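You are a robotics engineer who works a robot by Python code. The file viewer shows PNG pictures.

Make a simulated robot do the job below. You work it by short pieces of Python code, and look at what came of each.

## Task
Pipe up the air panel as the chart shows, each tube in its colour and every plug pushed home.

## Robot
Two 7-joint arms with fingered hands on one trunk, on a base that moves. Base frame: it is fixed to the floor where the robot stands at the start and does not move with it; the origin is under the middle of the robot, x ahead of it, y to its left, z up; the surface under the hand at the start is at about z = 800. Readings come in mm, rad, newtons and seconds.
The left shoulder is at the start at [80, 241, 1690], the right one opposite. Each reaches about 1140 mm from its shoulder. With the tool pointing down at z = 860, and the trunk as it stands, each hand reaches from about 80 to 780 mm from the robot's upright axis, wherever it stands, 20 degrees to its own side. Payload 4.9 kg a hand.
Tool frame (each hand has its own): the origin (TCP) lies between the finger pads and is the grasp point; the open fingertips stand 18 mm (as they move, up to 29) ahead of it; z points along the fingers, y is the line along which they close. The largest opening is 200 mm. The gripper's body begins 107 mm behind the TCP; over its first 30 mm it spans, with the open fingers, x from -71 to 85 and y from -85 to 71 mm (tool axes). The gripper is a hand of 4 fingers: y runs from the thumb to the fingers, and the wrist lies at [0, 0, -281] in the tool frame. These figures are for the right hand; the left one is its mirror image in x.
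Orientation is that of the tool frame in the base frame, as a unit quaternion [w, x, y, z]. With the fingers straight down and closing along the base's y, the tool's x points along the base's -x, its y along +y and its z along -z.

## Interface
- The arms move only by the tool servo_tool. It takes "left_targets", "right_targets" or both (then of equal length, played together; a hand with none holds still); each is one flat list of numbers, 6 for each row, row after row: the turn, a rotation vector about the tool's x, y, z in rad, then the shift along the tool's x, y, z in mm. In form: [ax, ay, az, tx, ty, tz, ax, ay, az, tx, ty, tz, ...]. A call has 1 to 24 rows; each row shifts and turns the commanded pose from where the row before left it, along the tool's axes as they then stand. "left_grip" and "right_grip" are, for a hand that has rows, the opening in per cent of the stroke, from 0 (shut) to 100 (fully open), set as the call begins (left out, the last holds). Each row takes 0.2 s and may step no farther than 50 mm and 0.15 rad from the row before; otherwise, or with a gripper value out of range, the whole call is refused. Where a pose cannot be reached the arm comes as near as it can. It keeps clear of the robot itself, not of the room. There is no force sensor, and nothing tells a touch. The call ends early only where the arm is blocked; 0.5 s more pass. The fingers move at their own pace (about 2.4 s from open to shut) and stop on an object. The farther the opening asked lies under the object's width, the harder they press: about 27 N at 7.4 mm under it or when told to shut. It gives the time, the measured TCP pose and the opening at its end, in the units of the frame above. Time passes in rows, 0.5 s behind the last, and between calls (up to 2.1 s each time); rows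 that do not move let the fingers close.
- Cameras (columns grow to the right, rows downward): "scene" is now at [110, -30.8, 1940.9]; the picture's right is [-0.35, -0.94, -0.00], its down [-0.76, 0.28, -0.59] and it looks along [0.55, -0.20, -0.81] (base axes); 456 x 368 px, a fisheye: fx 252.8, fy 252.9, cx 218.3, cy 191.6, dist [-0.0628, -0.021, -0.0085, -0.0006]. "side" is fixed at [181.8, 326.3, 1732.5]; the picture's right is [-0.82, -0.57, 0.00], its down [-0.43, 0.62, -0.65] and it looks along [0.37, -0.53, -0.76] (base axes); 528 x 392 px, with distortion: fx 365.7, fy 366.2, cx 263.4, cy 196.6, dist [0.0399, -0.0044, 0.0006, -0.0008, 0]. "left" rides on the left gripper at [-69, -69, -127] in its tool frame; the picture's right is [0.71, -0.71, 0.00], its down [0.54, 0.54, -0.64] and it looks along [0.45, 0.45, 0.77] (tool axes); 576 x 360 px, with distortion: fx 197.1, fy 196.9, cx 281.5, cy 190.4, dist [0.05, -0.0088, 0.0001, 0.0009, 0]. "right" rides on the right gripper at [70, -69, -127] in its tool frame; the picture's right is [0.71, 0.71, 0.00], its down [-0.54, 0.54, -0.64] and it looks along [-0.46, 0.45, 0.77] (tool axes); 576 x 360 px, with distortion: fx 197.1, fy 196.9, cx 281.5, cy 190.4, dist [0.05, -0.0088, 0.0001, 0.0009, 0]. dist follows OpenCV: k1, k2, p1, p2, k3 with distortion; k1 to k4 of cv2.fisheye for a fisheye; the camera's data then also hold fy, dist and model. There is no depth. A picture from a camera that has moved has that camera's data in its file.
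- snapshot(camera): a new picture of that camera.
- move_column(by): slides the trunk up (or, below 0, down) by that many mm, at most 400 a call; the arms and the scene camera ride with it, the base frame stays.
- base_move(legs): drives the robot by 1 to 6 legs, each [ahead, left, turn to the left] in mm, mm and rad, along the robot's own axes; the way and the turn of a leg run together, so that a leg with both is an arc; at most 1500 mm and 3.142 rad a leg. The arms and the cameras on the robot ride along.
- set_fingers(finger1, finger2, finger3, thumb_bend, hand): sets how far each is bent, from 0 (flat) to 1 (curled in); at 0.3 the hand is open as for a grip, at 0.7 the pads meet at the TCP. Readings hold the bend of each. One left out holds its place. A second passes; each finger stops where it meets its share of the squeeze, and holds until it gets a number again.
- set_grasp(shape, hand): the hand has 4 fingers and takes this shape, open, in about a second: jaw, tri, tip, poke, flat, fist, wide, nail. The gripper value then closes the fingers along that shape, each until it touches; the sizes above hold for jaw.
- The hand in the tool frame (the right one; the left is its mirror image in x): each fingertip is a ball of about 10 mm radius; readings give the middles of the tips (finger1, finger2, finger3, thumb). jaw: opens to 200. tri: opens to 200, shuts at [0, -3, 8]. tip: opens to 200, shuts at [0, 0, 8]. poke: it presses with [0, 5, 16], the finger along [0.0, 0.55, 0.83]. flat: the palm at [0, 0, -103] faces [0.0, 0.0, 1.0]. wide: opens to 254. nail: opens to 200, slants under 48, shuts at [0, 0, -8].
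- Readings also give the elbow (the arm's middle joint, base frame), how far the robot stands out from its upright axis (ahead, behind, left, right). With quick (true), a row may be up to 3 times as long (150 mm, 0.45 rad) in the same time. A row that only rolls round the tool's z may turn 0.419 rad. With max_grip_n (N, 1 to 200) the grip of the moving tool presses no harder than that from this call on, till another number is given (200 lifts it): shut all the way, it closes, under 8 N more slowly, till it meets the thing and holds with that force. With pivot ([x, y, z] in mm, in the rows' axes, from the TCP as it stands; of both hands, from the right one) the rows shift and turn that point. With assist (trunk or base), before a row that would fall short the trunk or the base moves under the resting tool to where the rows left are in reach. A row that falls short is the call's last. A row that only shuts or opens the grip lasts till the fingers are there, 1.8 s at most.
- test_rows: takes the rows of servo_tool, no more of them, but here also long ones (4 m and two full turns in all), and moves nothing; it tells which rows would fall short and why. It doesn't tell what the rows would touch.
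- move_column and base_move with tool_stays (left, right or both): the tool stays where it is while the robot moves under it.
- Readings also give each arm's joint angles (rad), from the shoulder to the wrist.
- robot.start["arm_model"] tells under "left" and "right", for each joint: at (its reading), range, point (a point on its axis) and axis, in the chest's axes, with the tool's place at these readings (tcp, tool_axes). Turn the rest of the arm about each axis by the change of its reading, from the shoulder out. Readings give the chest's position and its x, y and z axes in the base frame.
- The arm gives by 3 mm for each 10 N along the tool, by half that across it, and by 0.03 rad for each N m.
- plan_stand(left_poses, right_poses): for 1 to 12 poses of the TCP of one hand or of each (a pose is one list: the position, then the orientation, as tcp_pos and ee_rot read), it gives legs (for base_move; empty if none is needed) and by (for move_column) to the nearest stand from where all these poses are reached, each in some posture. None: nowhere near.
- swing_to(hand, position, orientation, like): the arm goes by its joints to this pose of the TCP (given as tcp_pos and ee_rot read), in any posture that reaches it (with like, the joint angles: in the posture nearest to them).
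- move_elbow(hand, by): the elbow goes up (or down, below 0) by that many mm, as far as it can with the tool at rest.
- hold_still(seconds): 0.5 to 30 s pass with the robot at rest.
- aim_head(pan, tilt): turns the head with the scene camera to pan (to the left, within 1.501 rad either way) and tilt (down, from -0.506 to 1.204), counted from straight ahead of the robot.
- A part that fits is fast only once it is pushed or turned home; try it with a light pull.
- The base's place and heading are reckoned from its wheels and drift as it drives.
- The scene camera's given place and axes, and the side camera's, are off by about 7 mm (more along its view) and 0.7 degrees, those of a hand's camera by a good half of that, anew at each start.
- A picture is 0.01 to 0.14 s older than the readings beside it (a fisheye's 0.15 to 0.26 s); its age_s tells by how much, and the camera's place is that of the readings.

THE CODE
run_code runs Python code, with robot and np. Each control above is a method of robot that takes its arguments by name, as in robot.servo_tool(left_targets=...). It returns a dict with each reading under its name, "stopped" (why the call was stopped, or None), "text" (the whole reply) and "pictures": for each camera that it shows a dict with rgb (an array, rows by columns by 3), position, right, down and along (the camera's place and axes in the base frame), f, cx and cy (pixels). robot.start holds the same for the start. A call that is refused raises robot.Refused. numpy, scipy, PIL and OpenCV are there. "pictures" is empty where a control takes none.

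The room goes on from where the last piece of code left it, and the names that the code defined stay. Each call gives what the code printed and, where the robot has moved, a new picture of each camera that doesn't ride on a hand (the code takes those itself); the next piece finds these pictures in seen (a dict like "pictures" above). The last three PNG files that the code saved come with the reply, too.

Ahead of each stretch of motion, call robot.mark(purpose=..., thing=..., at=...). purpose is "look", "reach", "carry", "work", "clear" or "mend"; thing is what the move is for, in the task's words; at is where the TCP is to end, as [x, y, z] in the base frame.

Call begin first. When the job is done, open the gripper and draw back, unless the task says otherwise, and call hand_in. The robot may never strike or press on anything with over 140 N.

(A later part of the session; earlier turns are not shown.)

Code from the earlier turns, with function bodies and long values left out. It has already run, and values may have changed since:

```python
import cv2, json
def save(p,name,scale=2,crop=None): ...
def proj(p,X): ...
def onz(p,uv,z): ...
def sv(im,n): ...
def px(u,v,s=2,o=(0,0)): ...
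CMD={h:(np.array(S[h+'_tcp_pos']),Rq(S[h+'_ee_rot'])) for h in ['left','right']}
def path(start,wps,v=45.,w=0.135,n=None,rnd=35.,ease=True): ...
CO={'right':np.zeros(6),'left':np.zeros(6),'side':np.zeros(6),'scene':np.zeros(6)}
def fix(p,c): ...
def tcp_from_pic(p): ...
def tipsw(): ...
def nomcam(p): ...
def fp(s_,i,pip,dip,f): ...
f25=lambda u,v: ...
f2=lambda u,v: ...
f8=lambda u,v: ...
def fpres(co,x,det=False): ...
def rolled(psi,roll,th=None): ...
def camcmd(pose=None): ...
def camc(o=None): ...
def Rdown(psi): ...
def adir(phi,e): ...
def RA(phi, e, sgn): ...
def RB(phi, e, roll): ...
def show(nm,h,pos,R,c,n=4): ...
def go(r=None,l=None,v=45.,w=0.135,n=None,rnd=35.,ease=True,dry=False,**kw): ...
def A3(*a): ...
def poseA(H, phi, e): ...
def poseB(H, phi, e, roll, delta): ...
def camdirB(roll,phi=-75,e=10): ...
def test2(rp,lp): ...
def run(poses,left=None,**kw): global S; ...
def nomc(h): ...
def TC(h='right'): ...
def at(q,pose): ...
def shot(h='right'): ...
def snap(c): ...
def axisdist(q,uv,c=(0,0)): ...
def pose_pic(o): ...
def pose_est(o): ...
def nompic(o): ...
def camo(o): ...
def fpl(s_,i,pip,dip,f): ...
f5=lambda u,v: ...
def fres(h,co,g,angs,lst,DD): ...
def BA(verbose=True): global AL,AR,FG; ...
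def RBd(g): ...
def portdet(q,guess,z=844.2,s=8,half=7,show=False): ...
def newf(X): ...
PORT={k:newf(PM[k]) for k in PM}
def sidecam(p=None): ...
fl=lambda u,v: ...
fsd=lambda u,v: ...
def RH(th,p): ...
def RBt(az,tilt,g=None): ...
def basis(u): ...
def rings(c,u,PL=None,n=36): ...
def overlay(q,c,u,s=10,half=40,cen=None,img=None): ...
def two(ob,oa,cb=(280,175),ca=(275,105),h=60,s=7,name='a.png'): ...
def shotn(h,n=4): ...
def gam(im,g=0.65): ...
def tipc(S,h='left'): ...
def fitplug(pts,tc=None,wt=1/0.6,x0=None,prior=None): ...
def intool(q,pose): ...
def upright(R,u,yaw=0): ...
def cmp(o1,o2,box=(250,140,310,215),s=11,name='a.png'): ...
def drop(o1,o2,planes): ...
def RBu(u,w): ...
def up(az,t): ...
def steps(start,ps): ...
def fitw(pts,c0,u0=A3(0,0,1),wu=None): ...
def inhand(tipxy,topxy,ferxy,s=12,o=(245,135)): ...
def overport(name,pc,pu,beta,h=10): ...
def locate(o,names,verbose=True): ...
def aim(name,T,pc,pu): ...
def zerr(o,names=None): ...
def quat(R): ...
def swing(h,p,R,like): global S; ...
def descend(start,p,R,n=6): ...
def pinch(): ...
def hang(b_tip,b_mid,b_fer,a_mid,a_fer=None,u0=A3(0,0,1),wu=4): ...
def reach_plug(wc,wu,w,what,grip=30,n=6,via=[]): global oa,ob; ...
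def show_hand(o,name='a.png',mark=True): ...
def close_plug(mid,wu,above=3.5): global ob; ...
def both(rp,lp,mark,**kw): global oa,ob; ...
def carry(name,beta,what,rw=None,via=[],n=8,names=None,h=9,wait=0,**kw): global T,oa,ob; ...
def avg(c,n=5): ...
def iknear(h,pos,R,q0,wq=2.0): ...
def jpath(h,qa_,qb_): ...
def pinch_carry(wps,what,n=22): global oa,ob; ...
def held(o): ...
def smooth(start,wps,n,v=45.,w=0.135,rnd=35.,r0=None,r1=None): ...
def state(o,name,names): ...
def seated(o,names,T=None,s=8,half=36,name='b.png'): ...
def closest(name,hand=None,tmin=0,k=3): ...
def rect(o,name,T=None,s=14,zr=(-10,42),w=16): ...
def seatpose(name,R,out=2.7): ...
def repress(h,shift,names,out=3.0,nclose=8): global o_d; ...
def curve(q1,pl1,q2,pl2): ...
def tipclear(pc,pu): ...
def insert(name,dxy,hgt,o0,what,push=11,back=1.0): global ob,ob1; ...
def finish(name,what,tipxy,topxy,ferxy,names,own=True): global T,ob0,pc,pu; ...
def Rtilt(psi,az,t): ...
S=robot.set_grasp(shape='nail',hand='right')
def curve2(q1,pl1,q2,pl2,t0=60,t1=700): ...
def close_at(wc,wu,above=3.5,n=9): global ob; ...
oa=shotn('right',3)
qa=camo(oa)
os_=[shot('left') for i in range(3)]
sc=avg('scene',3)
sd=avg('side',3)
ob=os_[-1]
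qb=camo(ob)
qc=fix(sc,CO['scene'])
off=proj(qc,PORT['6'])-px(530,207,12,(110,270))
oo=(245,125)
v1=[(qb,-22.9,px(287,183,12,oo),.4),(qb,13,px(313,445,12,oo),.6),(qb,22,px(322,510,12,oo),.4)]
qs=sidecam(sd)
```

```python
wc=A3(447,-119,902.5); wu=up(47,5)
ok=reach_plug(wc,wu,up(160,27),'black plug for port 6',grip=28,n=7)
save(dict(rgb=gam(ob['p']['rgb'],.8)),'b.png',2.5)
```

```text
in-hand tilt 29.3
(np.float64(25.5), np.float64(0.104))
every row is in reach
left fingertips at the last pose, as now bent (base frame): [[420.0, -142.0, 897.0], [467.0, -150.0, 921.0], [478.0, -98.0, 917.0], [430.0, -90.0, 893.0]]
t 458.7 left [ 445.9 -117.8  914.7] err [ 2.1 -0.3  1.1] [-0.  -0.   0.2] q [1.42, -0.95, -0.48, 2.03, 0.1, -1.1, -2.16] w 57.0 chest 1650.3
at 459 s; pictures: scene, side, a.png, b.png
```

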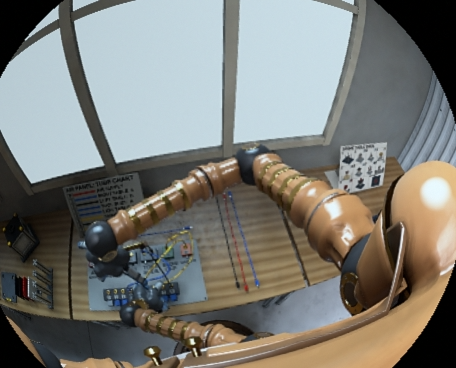

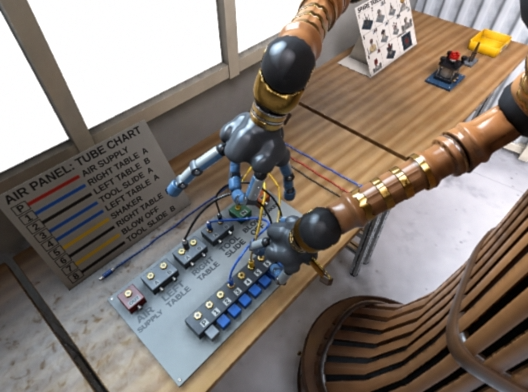

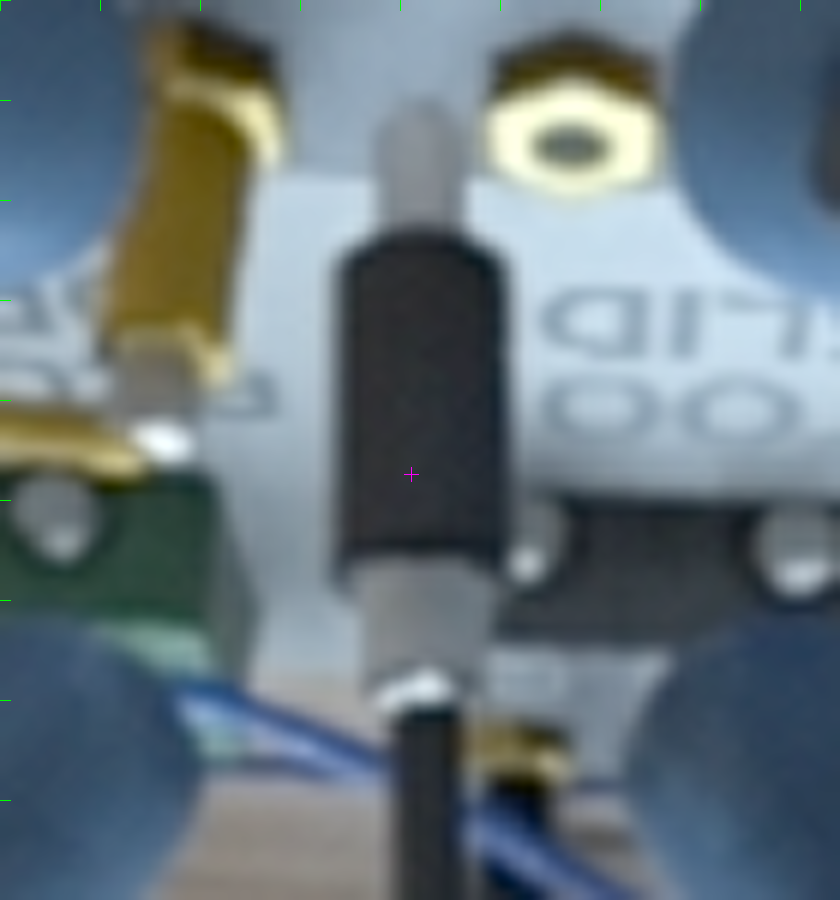

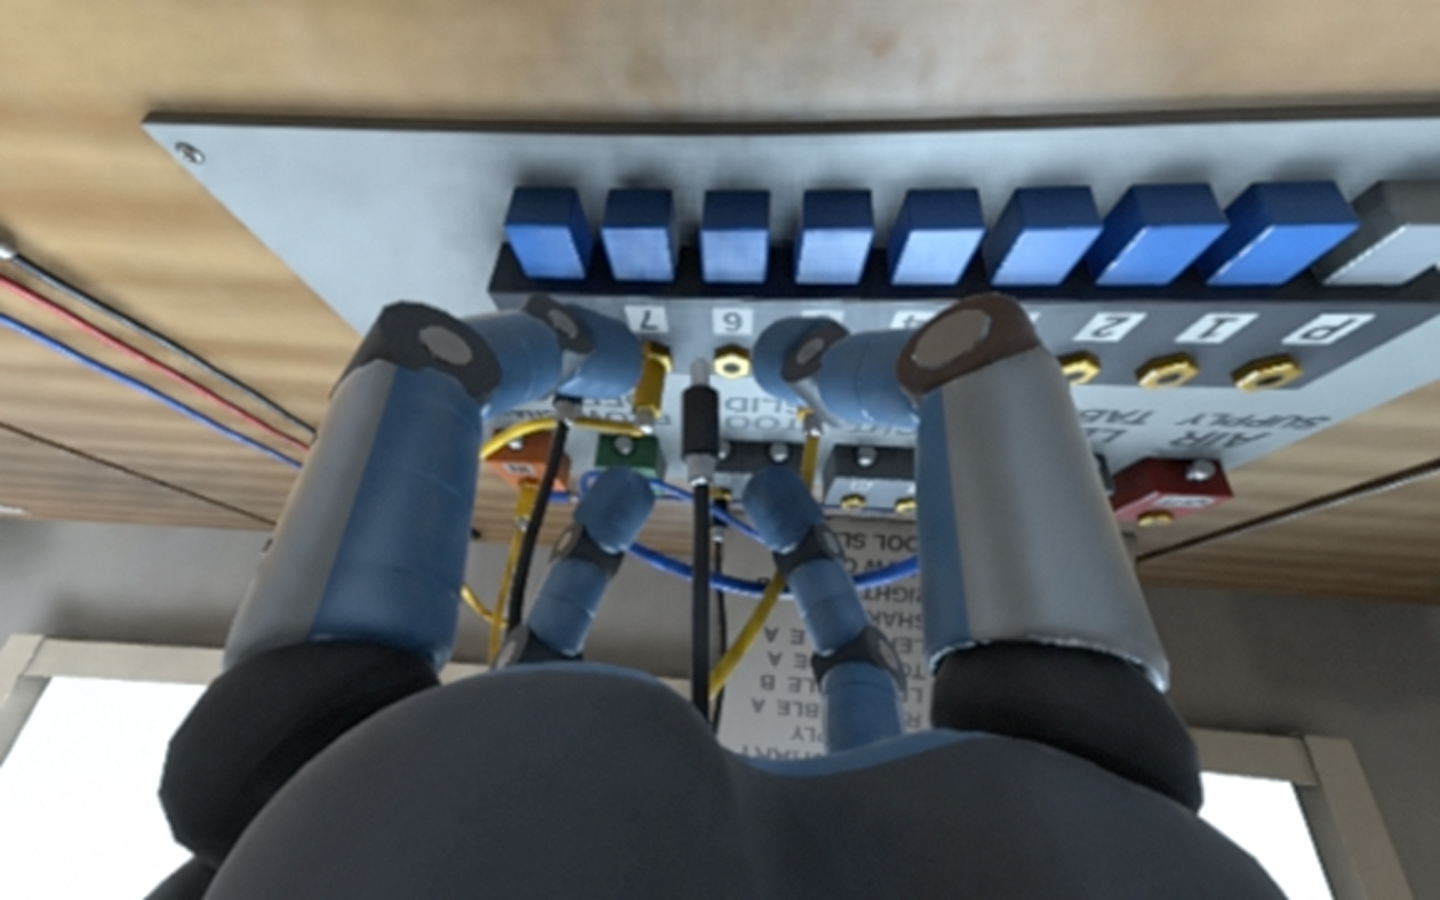

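```python
close_plug((422,425),wu,4.0)
```

```text
shift [ 0.6 -0.6 -0. ]
t 463.0 left [ 445.8 -117.8  914.2] err [ 1.8 -1.1  0.6] [-0.  -0.   0.2] q [1.42, -0.95, -0.48, 2.03, 0.1, -1.09, -2.16] w 11.5 chest 1650.3
[[-11.7, 0.8, 7.8], [-1.6, 11.4, 7.6], [13.9, -0.5, 6.7], [-0.3, -14.8, 7.6]]
at 463 s; pictures: scene, side, a.png
```

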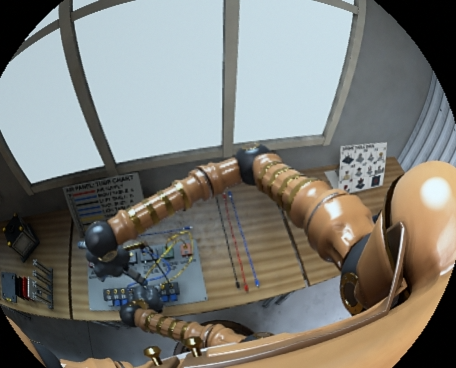

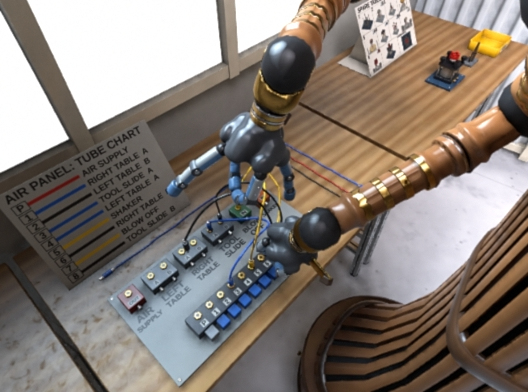

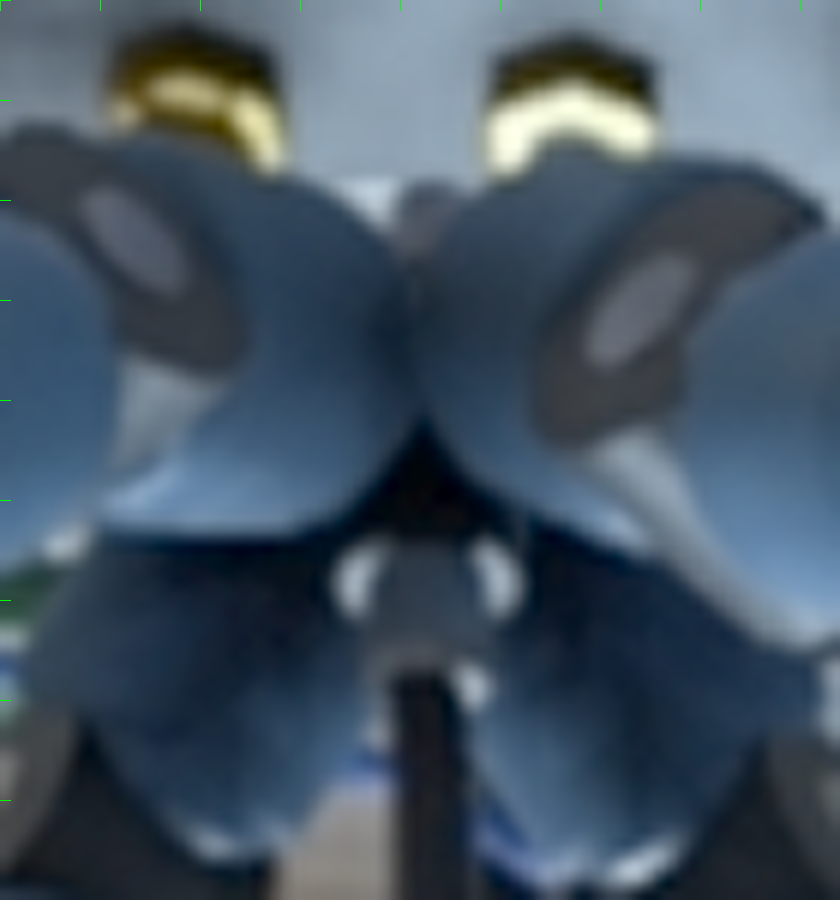

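```python
pc,pu=inhand((437,225),(428,580),(428,675)); tipclear(pc,pu); print(CMD['left'][1]@pu)
ti,Ri=overport('6',pc,pu,171,9); print(ti,-Ri[:,2])
def gapAB(pa,Ra,pb,Rb):
    out=[]
    for nm,f in [('f1',(137,0,-6)),('f1m',(100,0,-55)),('f3',(-137,0,-6)),('f3m',(-100,0,-55)),('tcp',(0,0,-7)),('k2',(0,50,-55)),('kt',(0,-50,-55))]:
        X=Rb.T@(pa+Ra@A3(*f)-pb); s=-X[2]; r=np.hypot(X[0],X[1])
        rad=np.interp(s,[0,55,103,130,165,190,240,281,330],[30,70,65,68,50,36,42,46,10]); out.append(f'{nm} s{s:.0f} {r-rad-11:.0f}')
    print('; '.join(out))
pa=A3(572,-92,1112); Ra=RH(230,-18)
gapAB(pa,Ra,ti,Ri); gapAB(pa,Ra,ti-A3(0,0,25),Ri); gapAB(pa,Ra,ti+A3(12,0,10),Ri)
print(np.linalg.norm(pa-PORT['6']-A3(0,0,35)))
```

```text
c [ 0.3 -2.  10.8] u [ 0.149  0.164 -0.975] tilt 12.8 tip [-3.3 -5.9 34.2] res [-0.   0.5  0.1  0.1  0.3 -0.8 -0.5  0.5] sd [0.34 0.34 0.68 0.01 0.01]
tips above body end [14.6 18.1 19.3 13.9] radius [12.6 13.  12.8 13.2] gap to nut [5.  8.5 9.7 4.5]
[-0.22250786  0.10830266  0.96889668]
[ 492.9261569  -119.31837526  890.07773477] [-0.21730475  0.04568191  0.97503426]
f1 s179 36; f1m s233 39; f3 s234 193; f3m s273 150; tcp s207 78; k2 s263 40; kt s243 113
f1 s203 44; f1m s257 41; f3 s258 195; f3m s298 167; tcp s232 80; k2 s287 48; kt s268 116
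f1 s171 27; f1m s226 32; f3 s227 182; f3m s266 138; tcp s200 65; k2 s256 28; kt s236 100
246.73146829426898
at 463 s; pictures: none, as the robot has not moved
```

```python
lp=path(CMD['left'],[(ti+A3(-30,4,12),Ri),(ti+A3(2,0,5),Ri),(ti,Ri)],n=8,rnd=10)
rp=smooth(CMD['right'],[(A3(545,-72,1135),RH(230,-19)),(pa,Ra)],8,r0=2,r1=3)
ok=both(rp,lp,('carry','black plug for port 6',ti))
print(S['left_fingertips']); ob=shotn('left',6); show_hand(ob,'c.png',mark=False); T=locate(ob,['6','4','2','1','P','RB','RA'])
```

```text
R (np.float64(18.8), np.float64(0.007))
L (np.float64(14.8), np.float64(0.052))
t 465.1 right [ 570.7  -91.9 1109.5] err [-1.3  0.1 -2.5] [0.1 0.  0.1] q [0.28, 1.07, -1.81, 1.86, 0.78, -1.29, -0.73] w 0.1 chest 1648.3
t 465.1 left [ 492.2 -120.8  890.1] err [-0.7 -1.5  0. ] [ 0.1 -0.2  0.2] q [1.48, -0.86, -0.75, 1.88, -0.37, -1.1, -1.75] w 11.4 chest 1648.3
[[-11.7, 0.8, 7.8], [-1.6, 11.4, 7.6], [14.3, -1.3, 7.1], [-0.3, -14.8, 7.6]]
6 [0. 0.] 105; 4 [0.2 0.2] 40; 2 [-0.1  0.2] 111; 1 [-0.2  0.2] 102; P [-0.4  0.2] 101; RB [-0.8 -0.4] 40; RA [-6.9 -1.5] 7; 
corr [ 0.3  -0.03 -0.29  0.09 -0.4  -0.1 ] true-cmd [ 0.28 -0.48 -0.97] res [-0.1 -0.2 -0.2 -0.7  0.  -0.1 -0.   0.1 -0.2  0.4  0.8  0.4]
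at 468 s; pictures: scene, side, a.png, b.png, c.png
```

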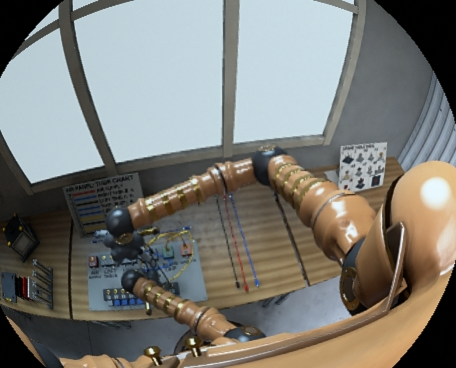

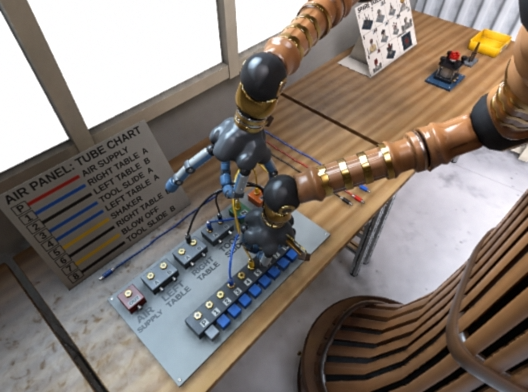

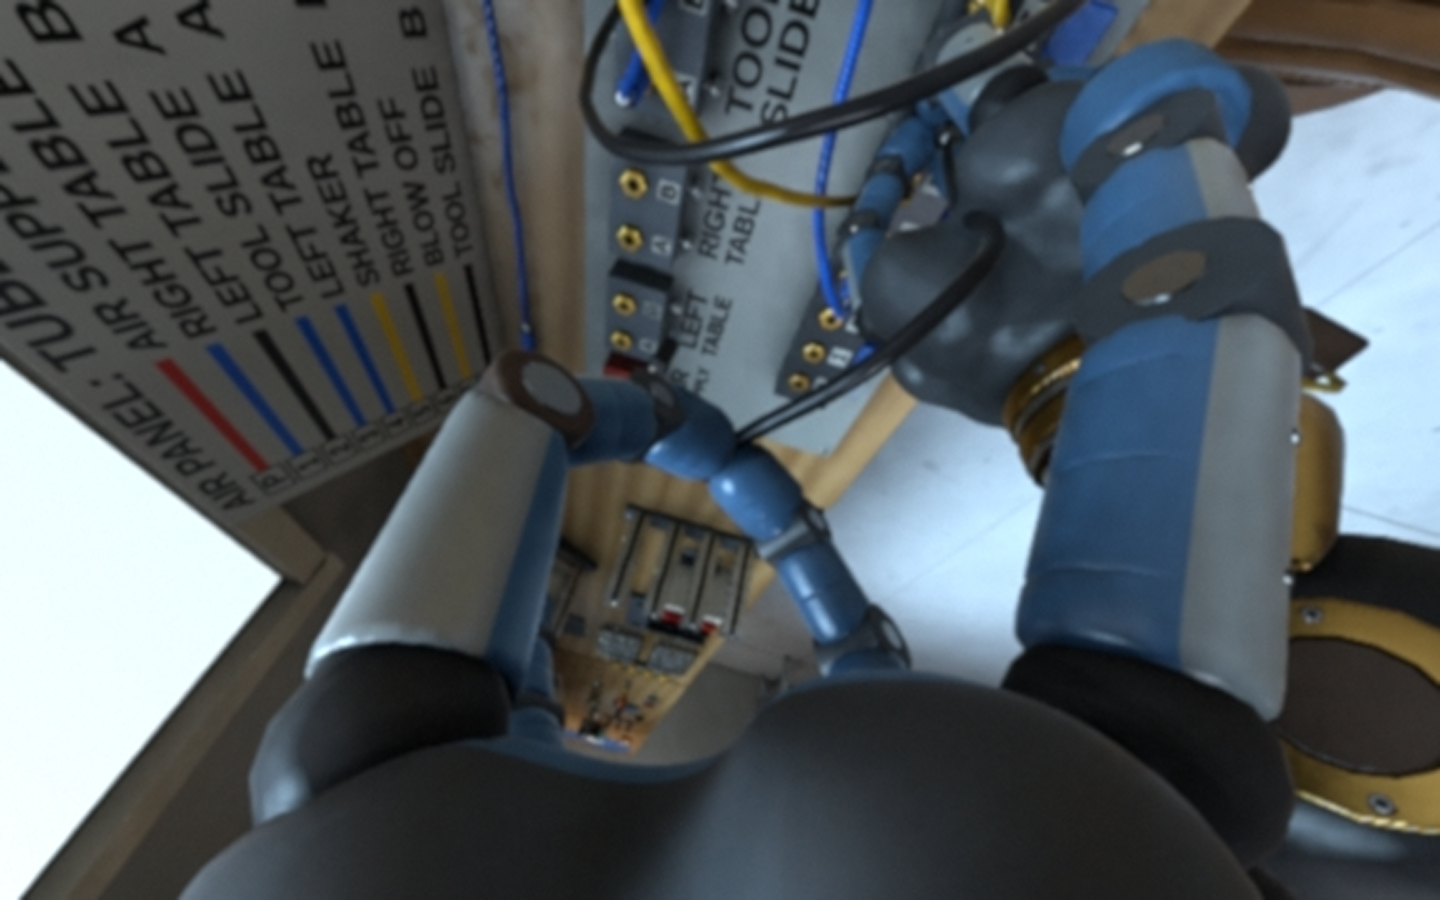

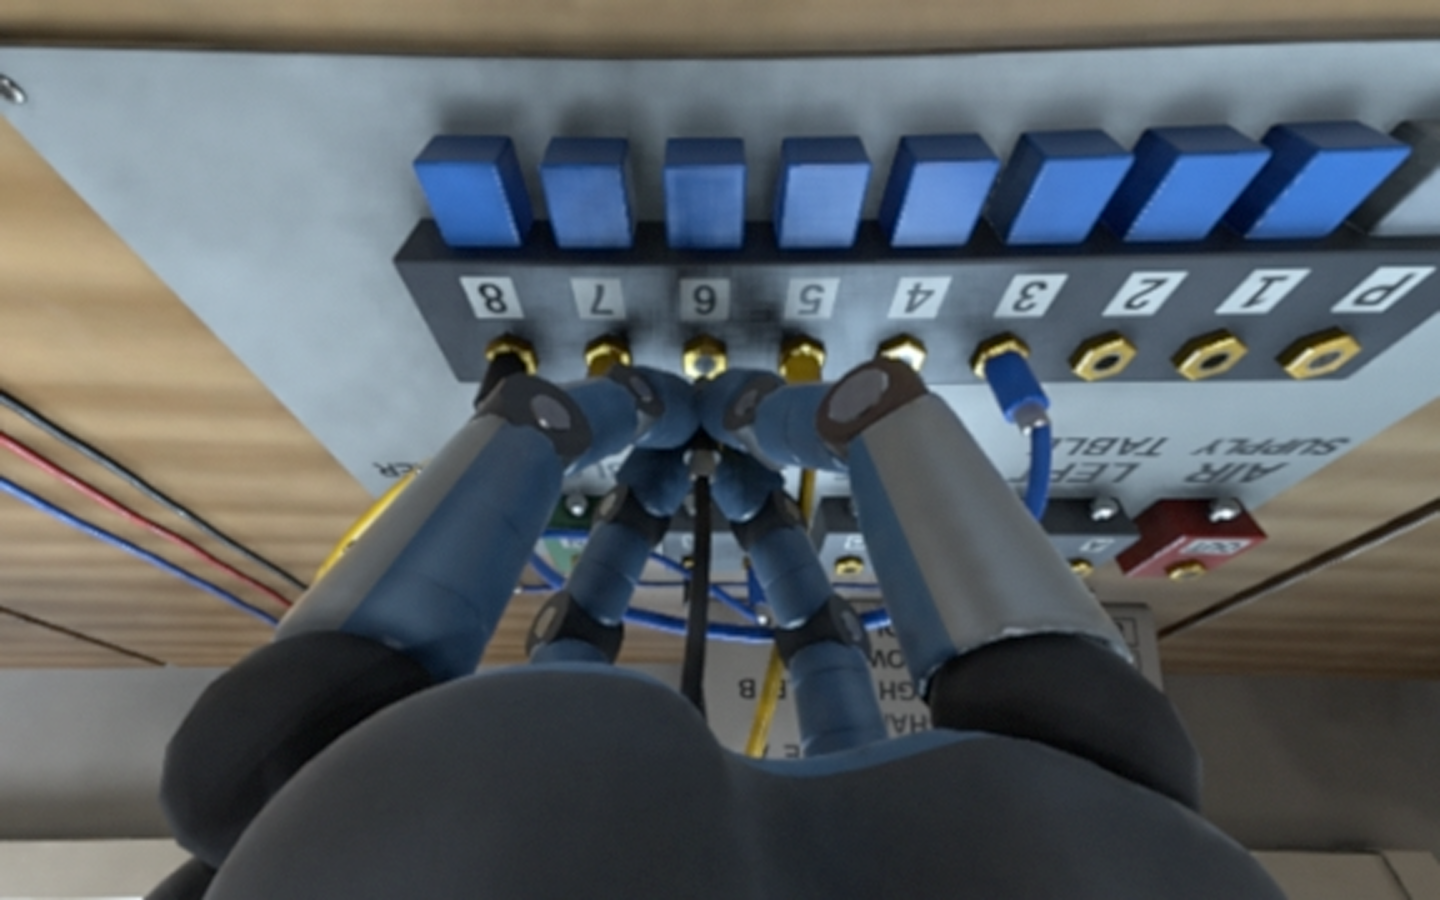

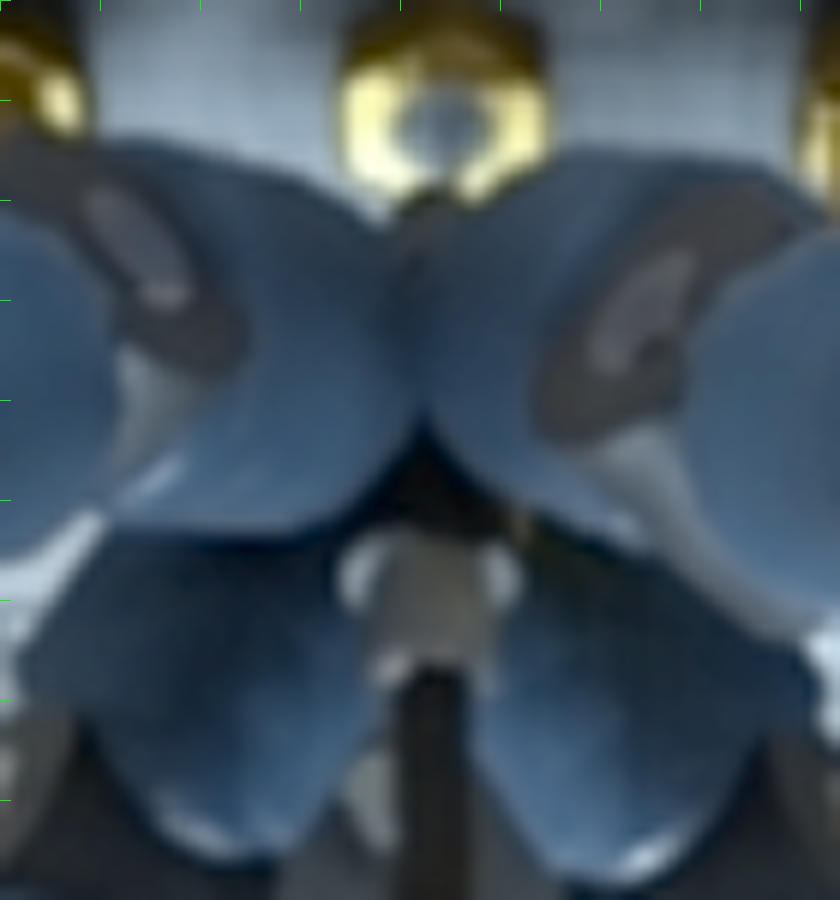

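```python
finish('6','black plug for port 6',(437,229),(430,577),(432,672),['2','1','P'],own=True)
save(dict(rgb=gam(ob['p']['rgb'],.8)),'b.png',2.5); oa=shot('right'); save(oa['p'],'c.png',2)
```

```text
corr [ 0.21 -0.07 -0.15  0.05 -0.03 -0.29] true-cmd [ 0.19 -0.52 -0.83] res [ 0.  -0.2  0.   0.  -0.1  0.2  0.1 -0.1]
c [ 0.5 -2.  11.1] u [ 0.142  0.15  -0.979] tilt 11.9 tip [-2.9 -5.6 34.5] res [-0.1  0.4  0.1  0.1  0.5 -0.7 -0.5  0.5] sd [0.34 0.35 0.69 0.01 0.01]
tip off [ 0.9 -0.5 11. ] axis [-0.018  0.005  1.   ] body end above port 21.0
t 468.7 left [ 493.5 -119.4  878.8] err [ 1.3 -0.6  3.7] [ 0.2 -0.5 -0. ] q [1.47, -0.84, -0.74, 1.85, -0.36, -1.08, -1.74] w 11.5 chest 1648.3
entry lag [1.1 0.5 3.3]
t 471.0 left [ 493.3 -119.2  869.1] err [ 1.1 -0.4  1. ] [ 0.3 -0.4  0. ] q [1.48, -0.83, -0.74, 1.82, -0.35, -1.06, -1.74] w 11.8 chest 1649.2
rest lag [1.3 0.2 0.1] [[-12.5, -0.1, 7.8], [-1.6, 11.4, 7.6], [13.9, 0.2, 7.4], [-0.3, -14.8, 7.6]]

corr [ 0.29 -0.33 -0.4  -0.17  0.01 -0.28] true-cmd [ 1.14 -0.65 -1.  ] res [ 0.2 -0.1 -0.1 -0.1 -0.2  0.2]
body end above port [ 0.7 -0.  -1.2] cam lag [ 0.9 -0.1 -0.2]
at 472 s; pictures: scene, side, a.png, b.png, c.png
```

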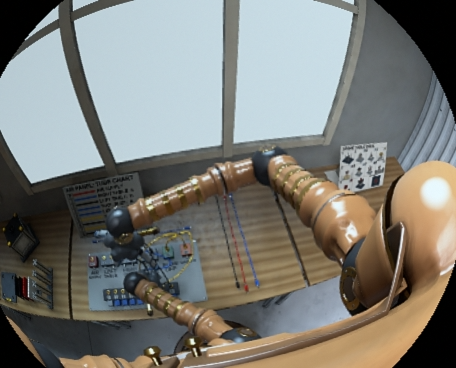

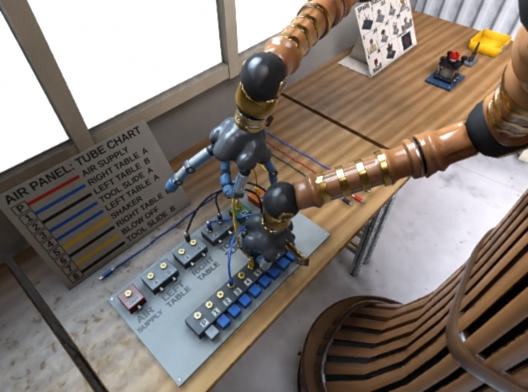

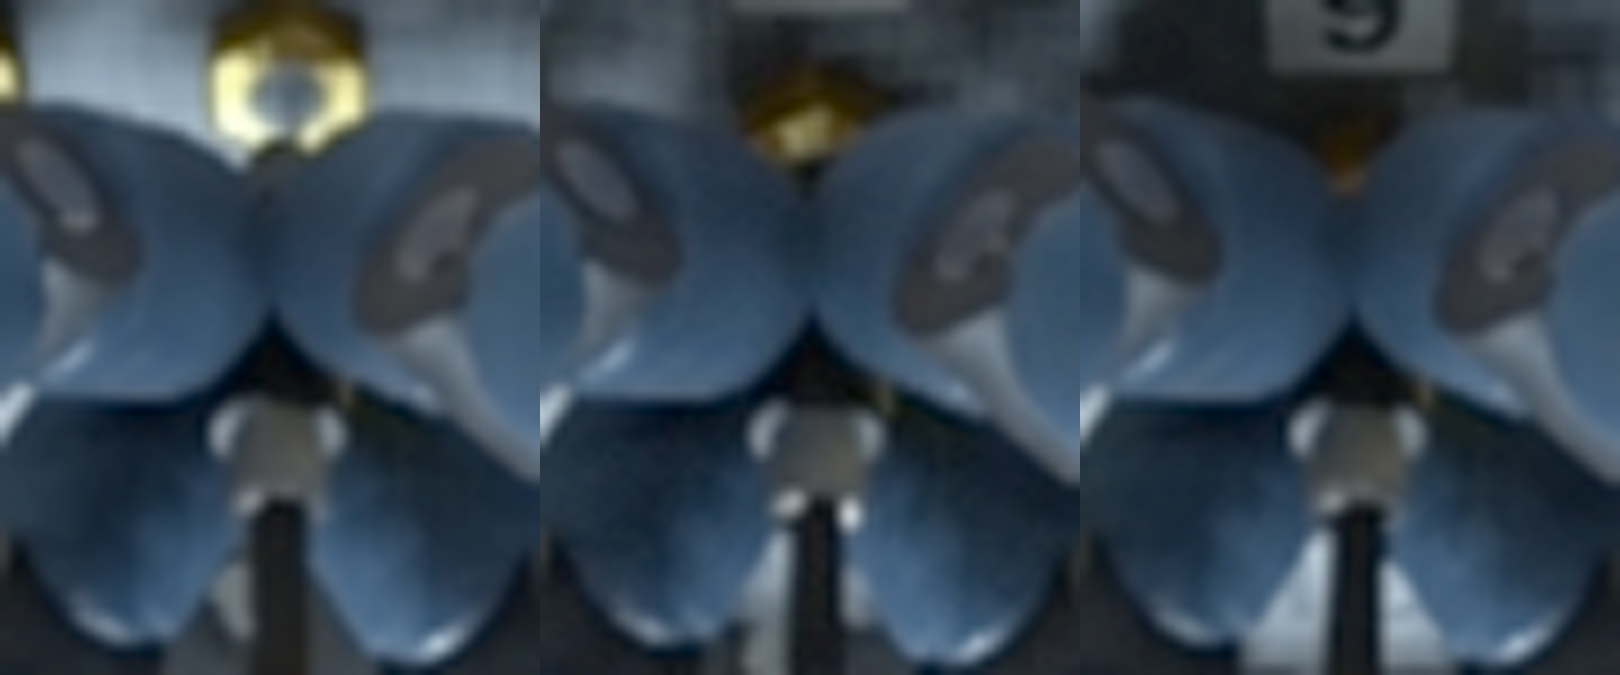

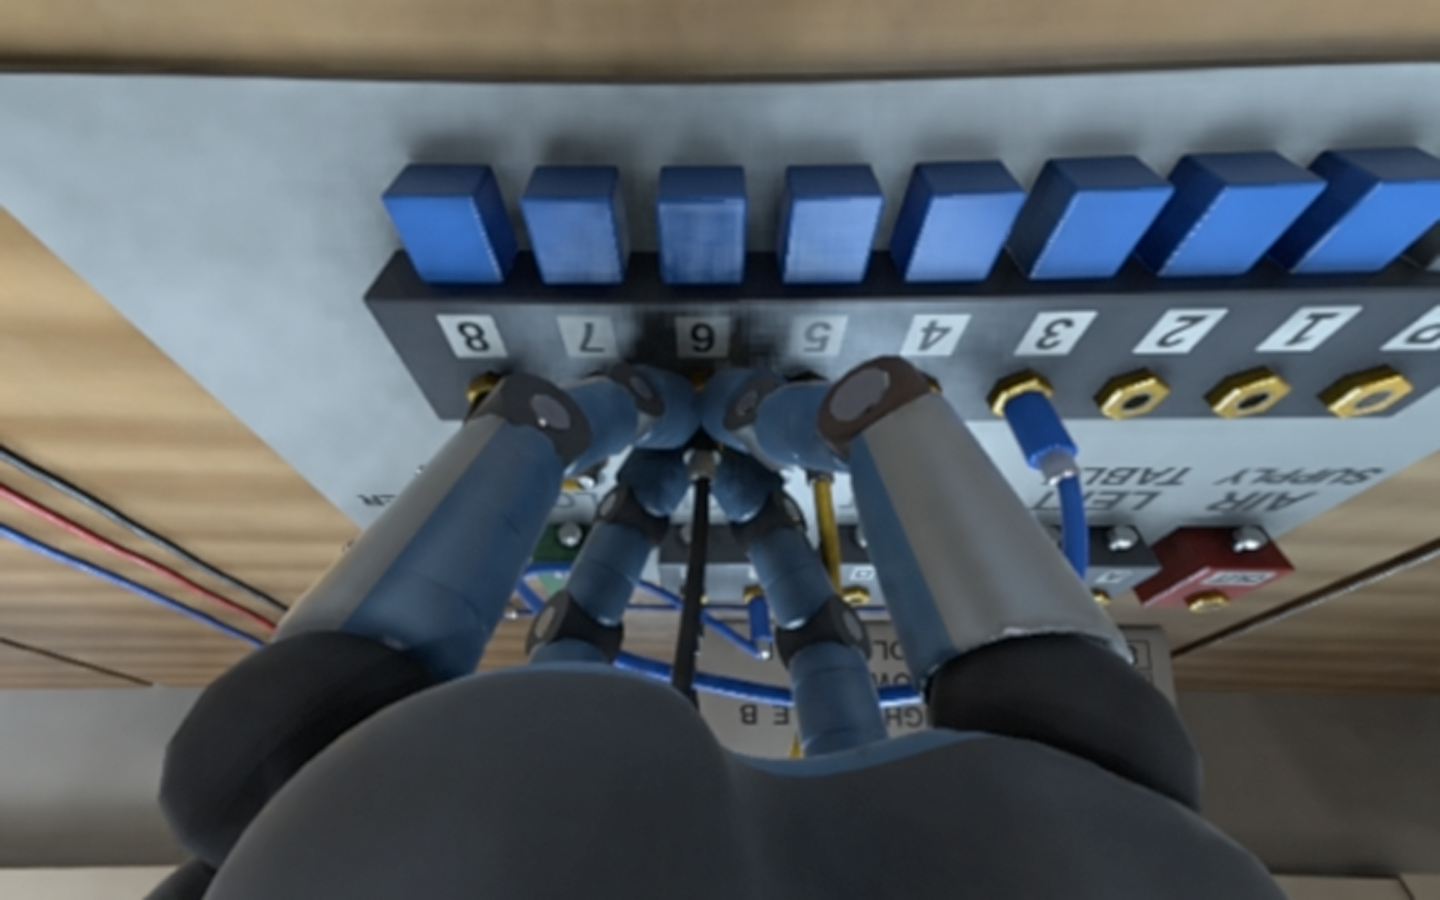

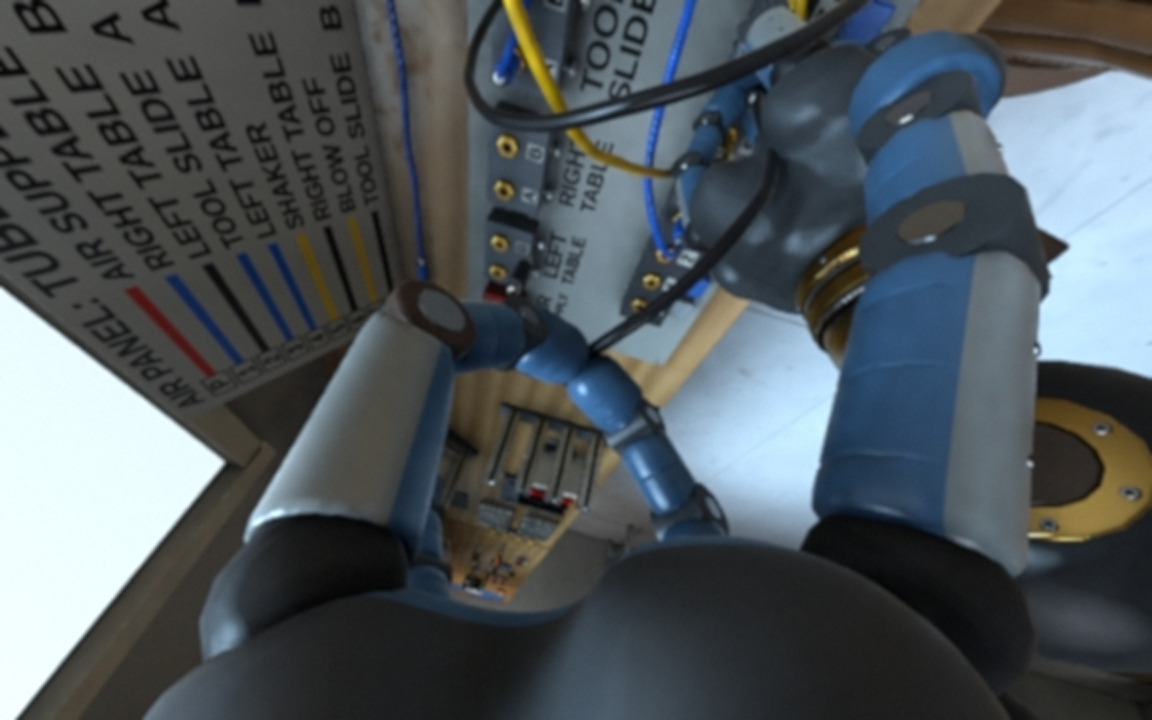

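```python
t0,R0=CMD['left']
Rw=RBu(A3(0,0,1),up(72,30))
Rg=Rw; tg=A3(647,1,967)-8*Rg[:,2]; gapAB(*CMD['right'],tg,Rg)
lp=[(t0,R0)]*2+smooth(CMD['left'],[(t0+A3(-4,0,30),R0),(A3(432,-108,935),RBu(A3(0,0,1),up(165,20))),(A3(420,-10,985),RBu(A3(0,0,1),up(145,26))),(A3(480,85,1000),RBu(A3(0,0,1),up(120,28))),(A3(585,120,1005),RBu(A3(0,0,1),up(95,29))),(A3(675,92,1005),Rw)],22,r0=4,r1=4,rnd=15)
ok=both(None,lp,('reach','black plug for RIGHT TABLE B',A3(647,1,967)),left_grip=17)
sd=avg('side',1); save(sd,'c.png',2.5)
```

```text
f1 s-31 232; f1m s28 221; f3 s163 28; f3m s170 90; tcp s67 100; k2 s109 138; kt s90 148
L (np.float64(32.9), np.float64(0.108))
t 478.3 left [ 676.3   91.2 1005.6] err [ 1.3 -0.8  0.6] [ 0.   0.1 -0. ] q [0.88, 0.51, -0.79, 1.24, 0.84, -1.83, -2.74] w 35.2 chest 1649.8
at 478 s; pictures: scene, side, a.png, b.png, c.png
```

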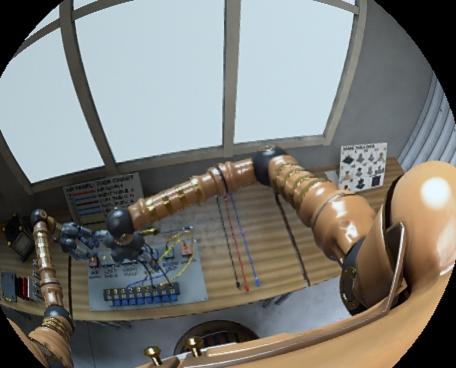

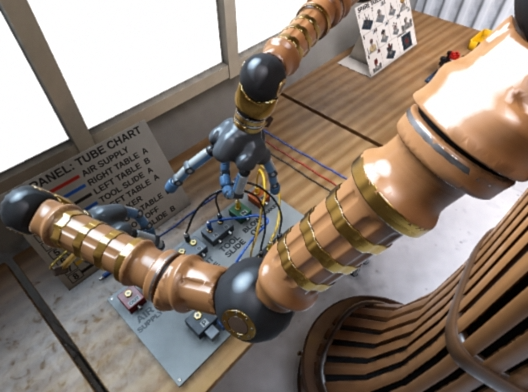

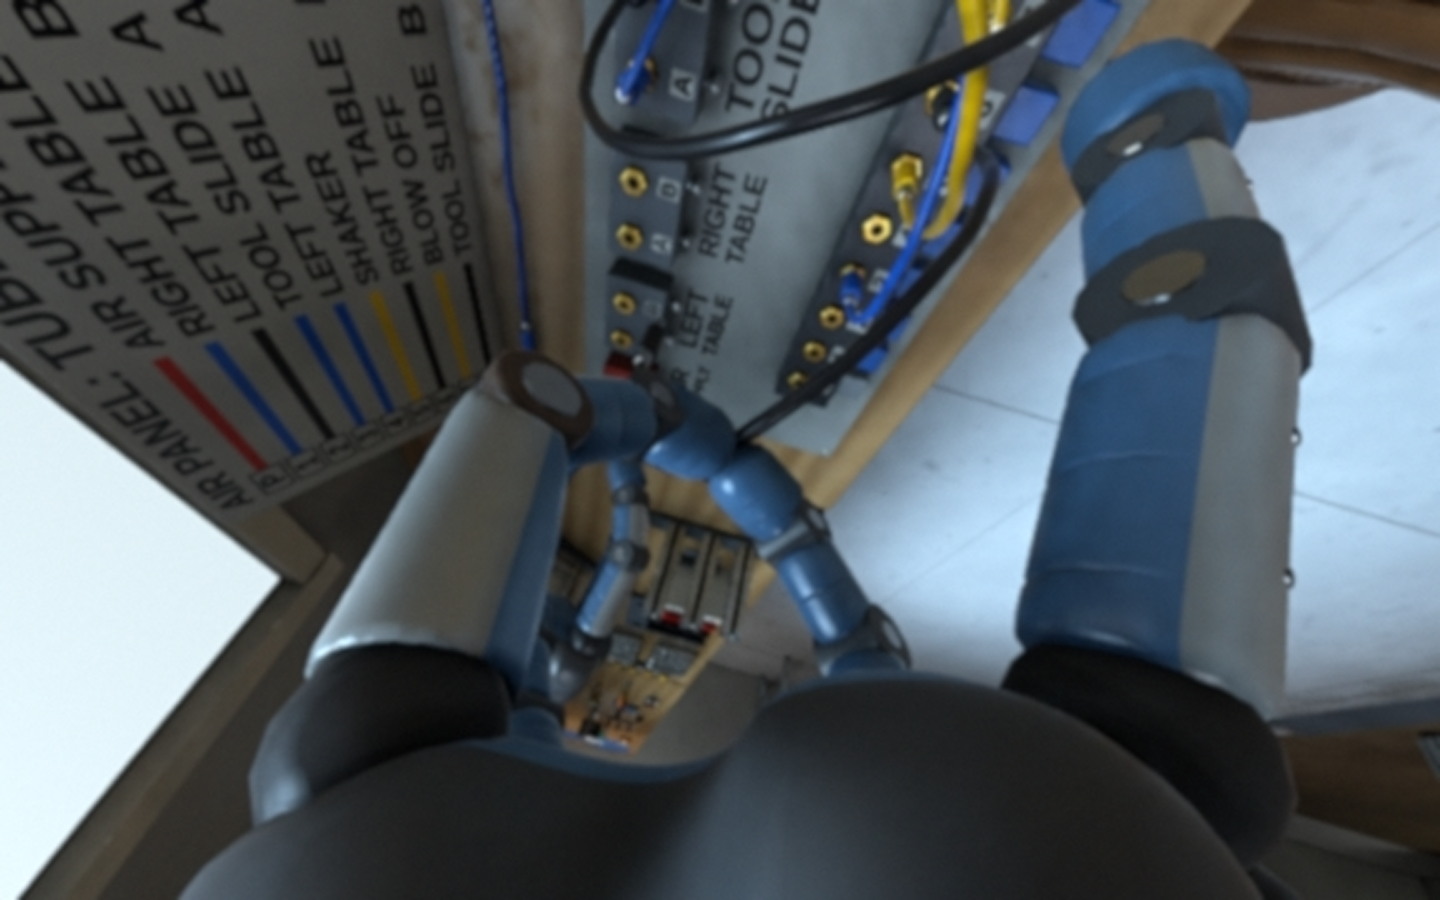

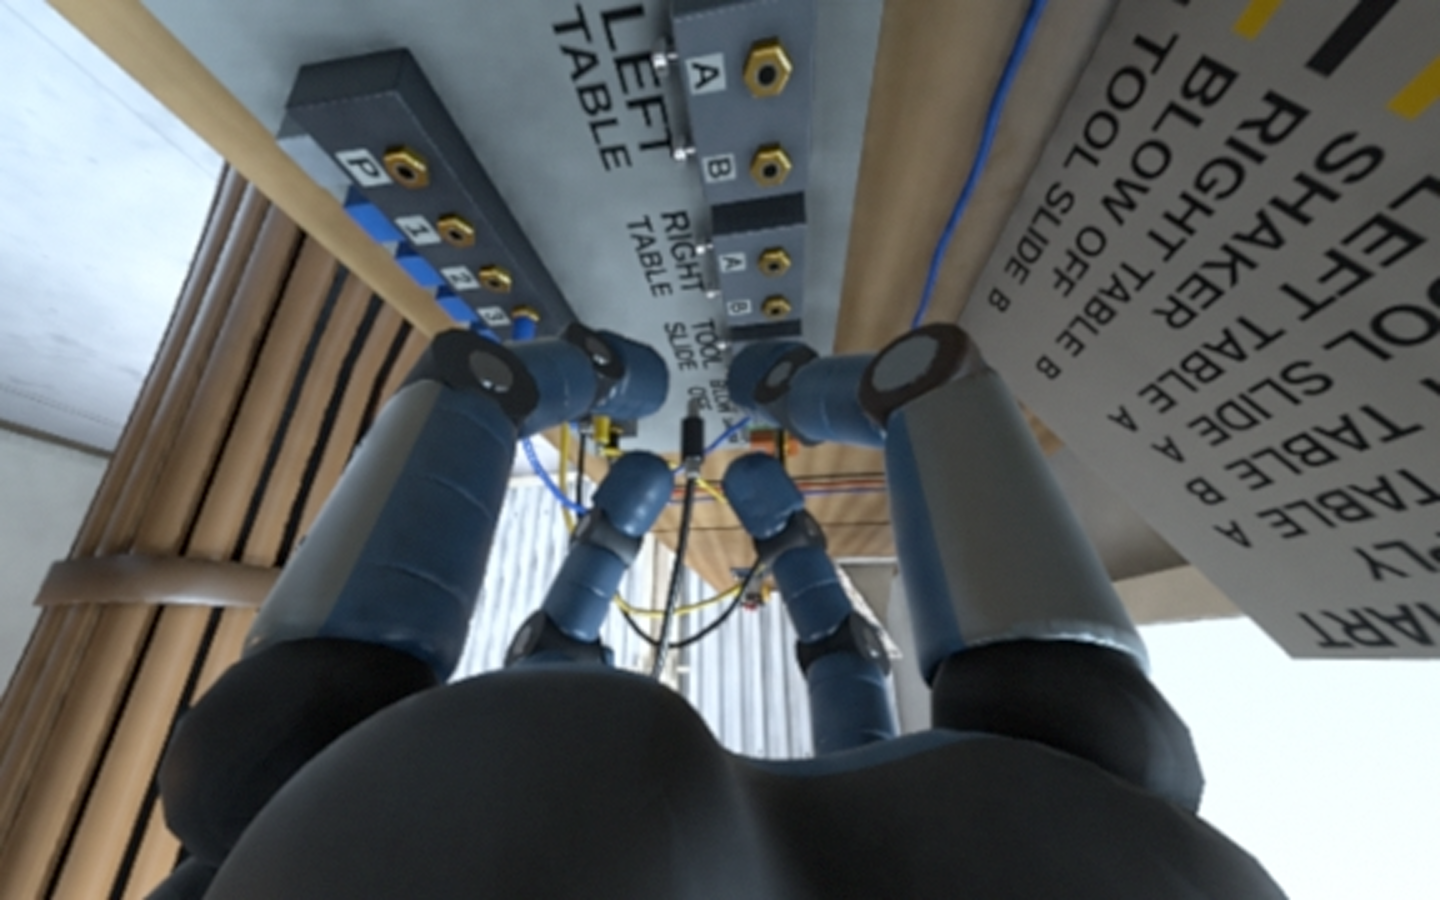

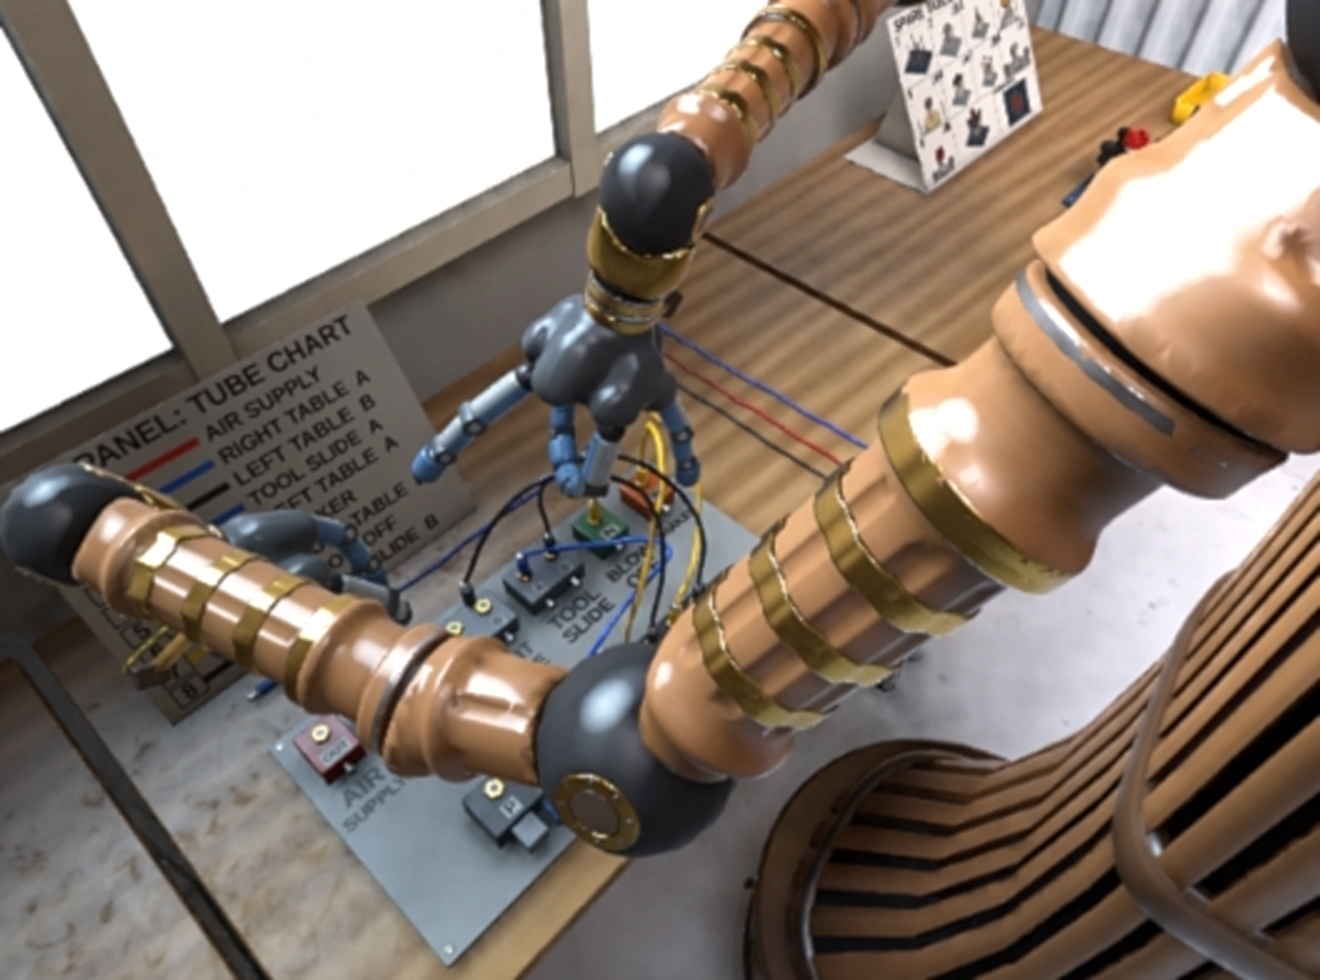

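```python
qb=camo(ob); qs=sidecam(sd); qa=camo(oa)
wc,wu=fitw([(qb,-22.9,f25(693,403),.6),(qb,0,f25(693,437),.5),(qb,22,f25(692,473),.5),(qs,0,f25(468,596),1.),(qs,22,f25(465,584),1.),(qa,0,f25(655,337),1.)],A3(647,1,963),wu=20)
Rg=RBu(wu,up(70,31)); gapAB(*CMD['right'],wc+4*wu-8*Rg[:,2],Rg)
ok=reach_plug(wc,wu,up(70,31),'black plug for RIGHT TABLE B',grip=28,n=6)
save(dict(rgb=gam(ob['p']['rgb'],.8)),'b.png',2.5)
```

```text
c [640.7  -3.5 952.7] u [0.008 0.028 1.   ] tilt 1.7 az 74.0 res [ 0.2 -0.6 -0.2  0.3  0.2  0.2  0.5  0.   0.1 -0.  -0.   0.3  0.2  0.6]
f1 s-25 230; f1m s34 216; f3 s173 37; f3m s179 99; tcp s75 101; k2 s116 138; kt s98 150
in-hand tilt 29.3
(np.float64(23.4), np.float64(0.013))
every row is in reach
left fingertips at the last pose, as now bent (base frame): [[630.0, 18.0, 948.0], [618.0, -13.0, 967.0], [654.0, -26.0, 968.0], [666.0, 5.0, 948.0]]
t 480.2 left [643.6   1.  964.8] err [1.5 0.5 1.2] [0.  0.1 0. ] q [0.88, 0.38, -0.86, 1.33, 0.79, -1.78, -2.7] w 56.5 chest 1649.0
at 480 s; pictures: scene, side, a.png, b.png
```

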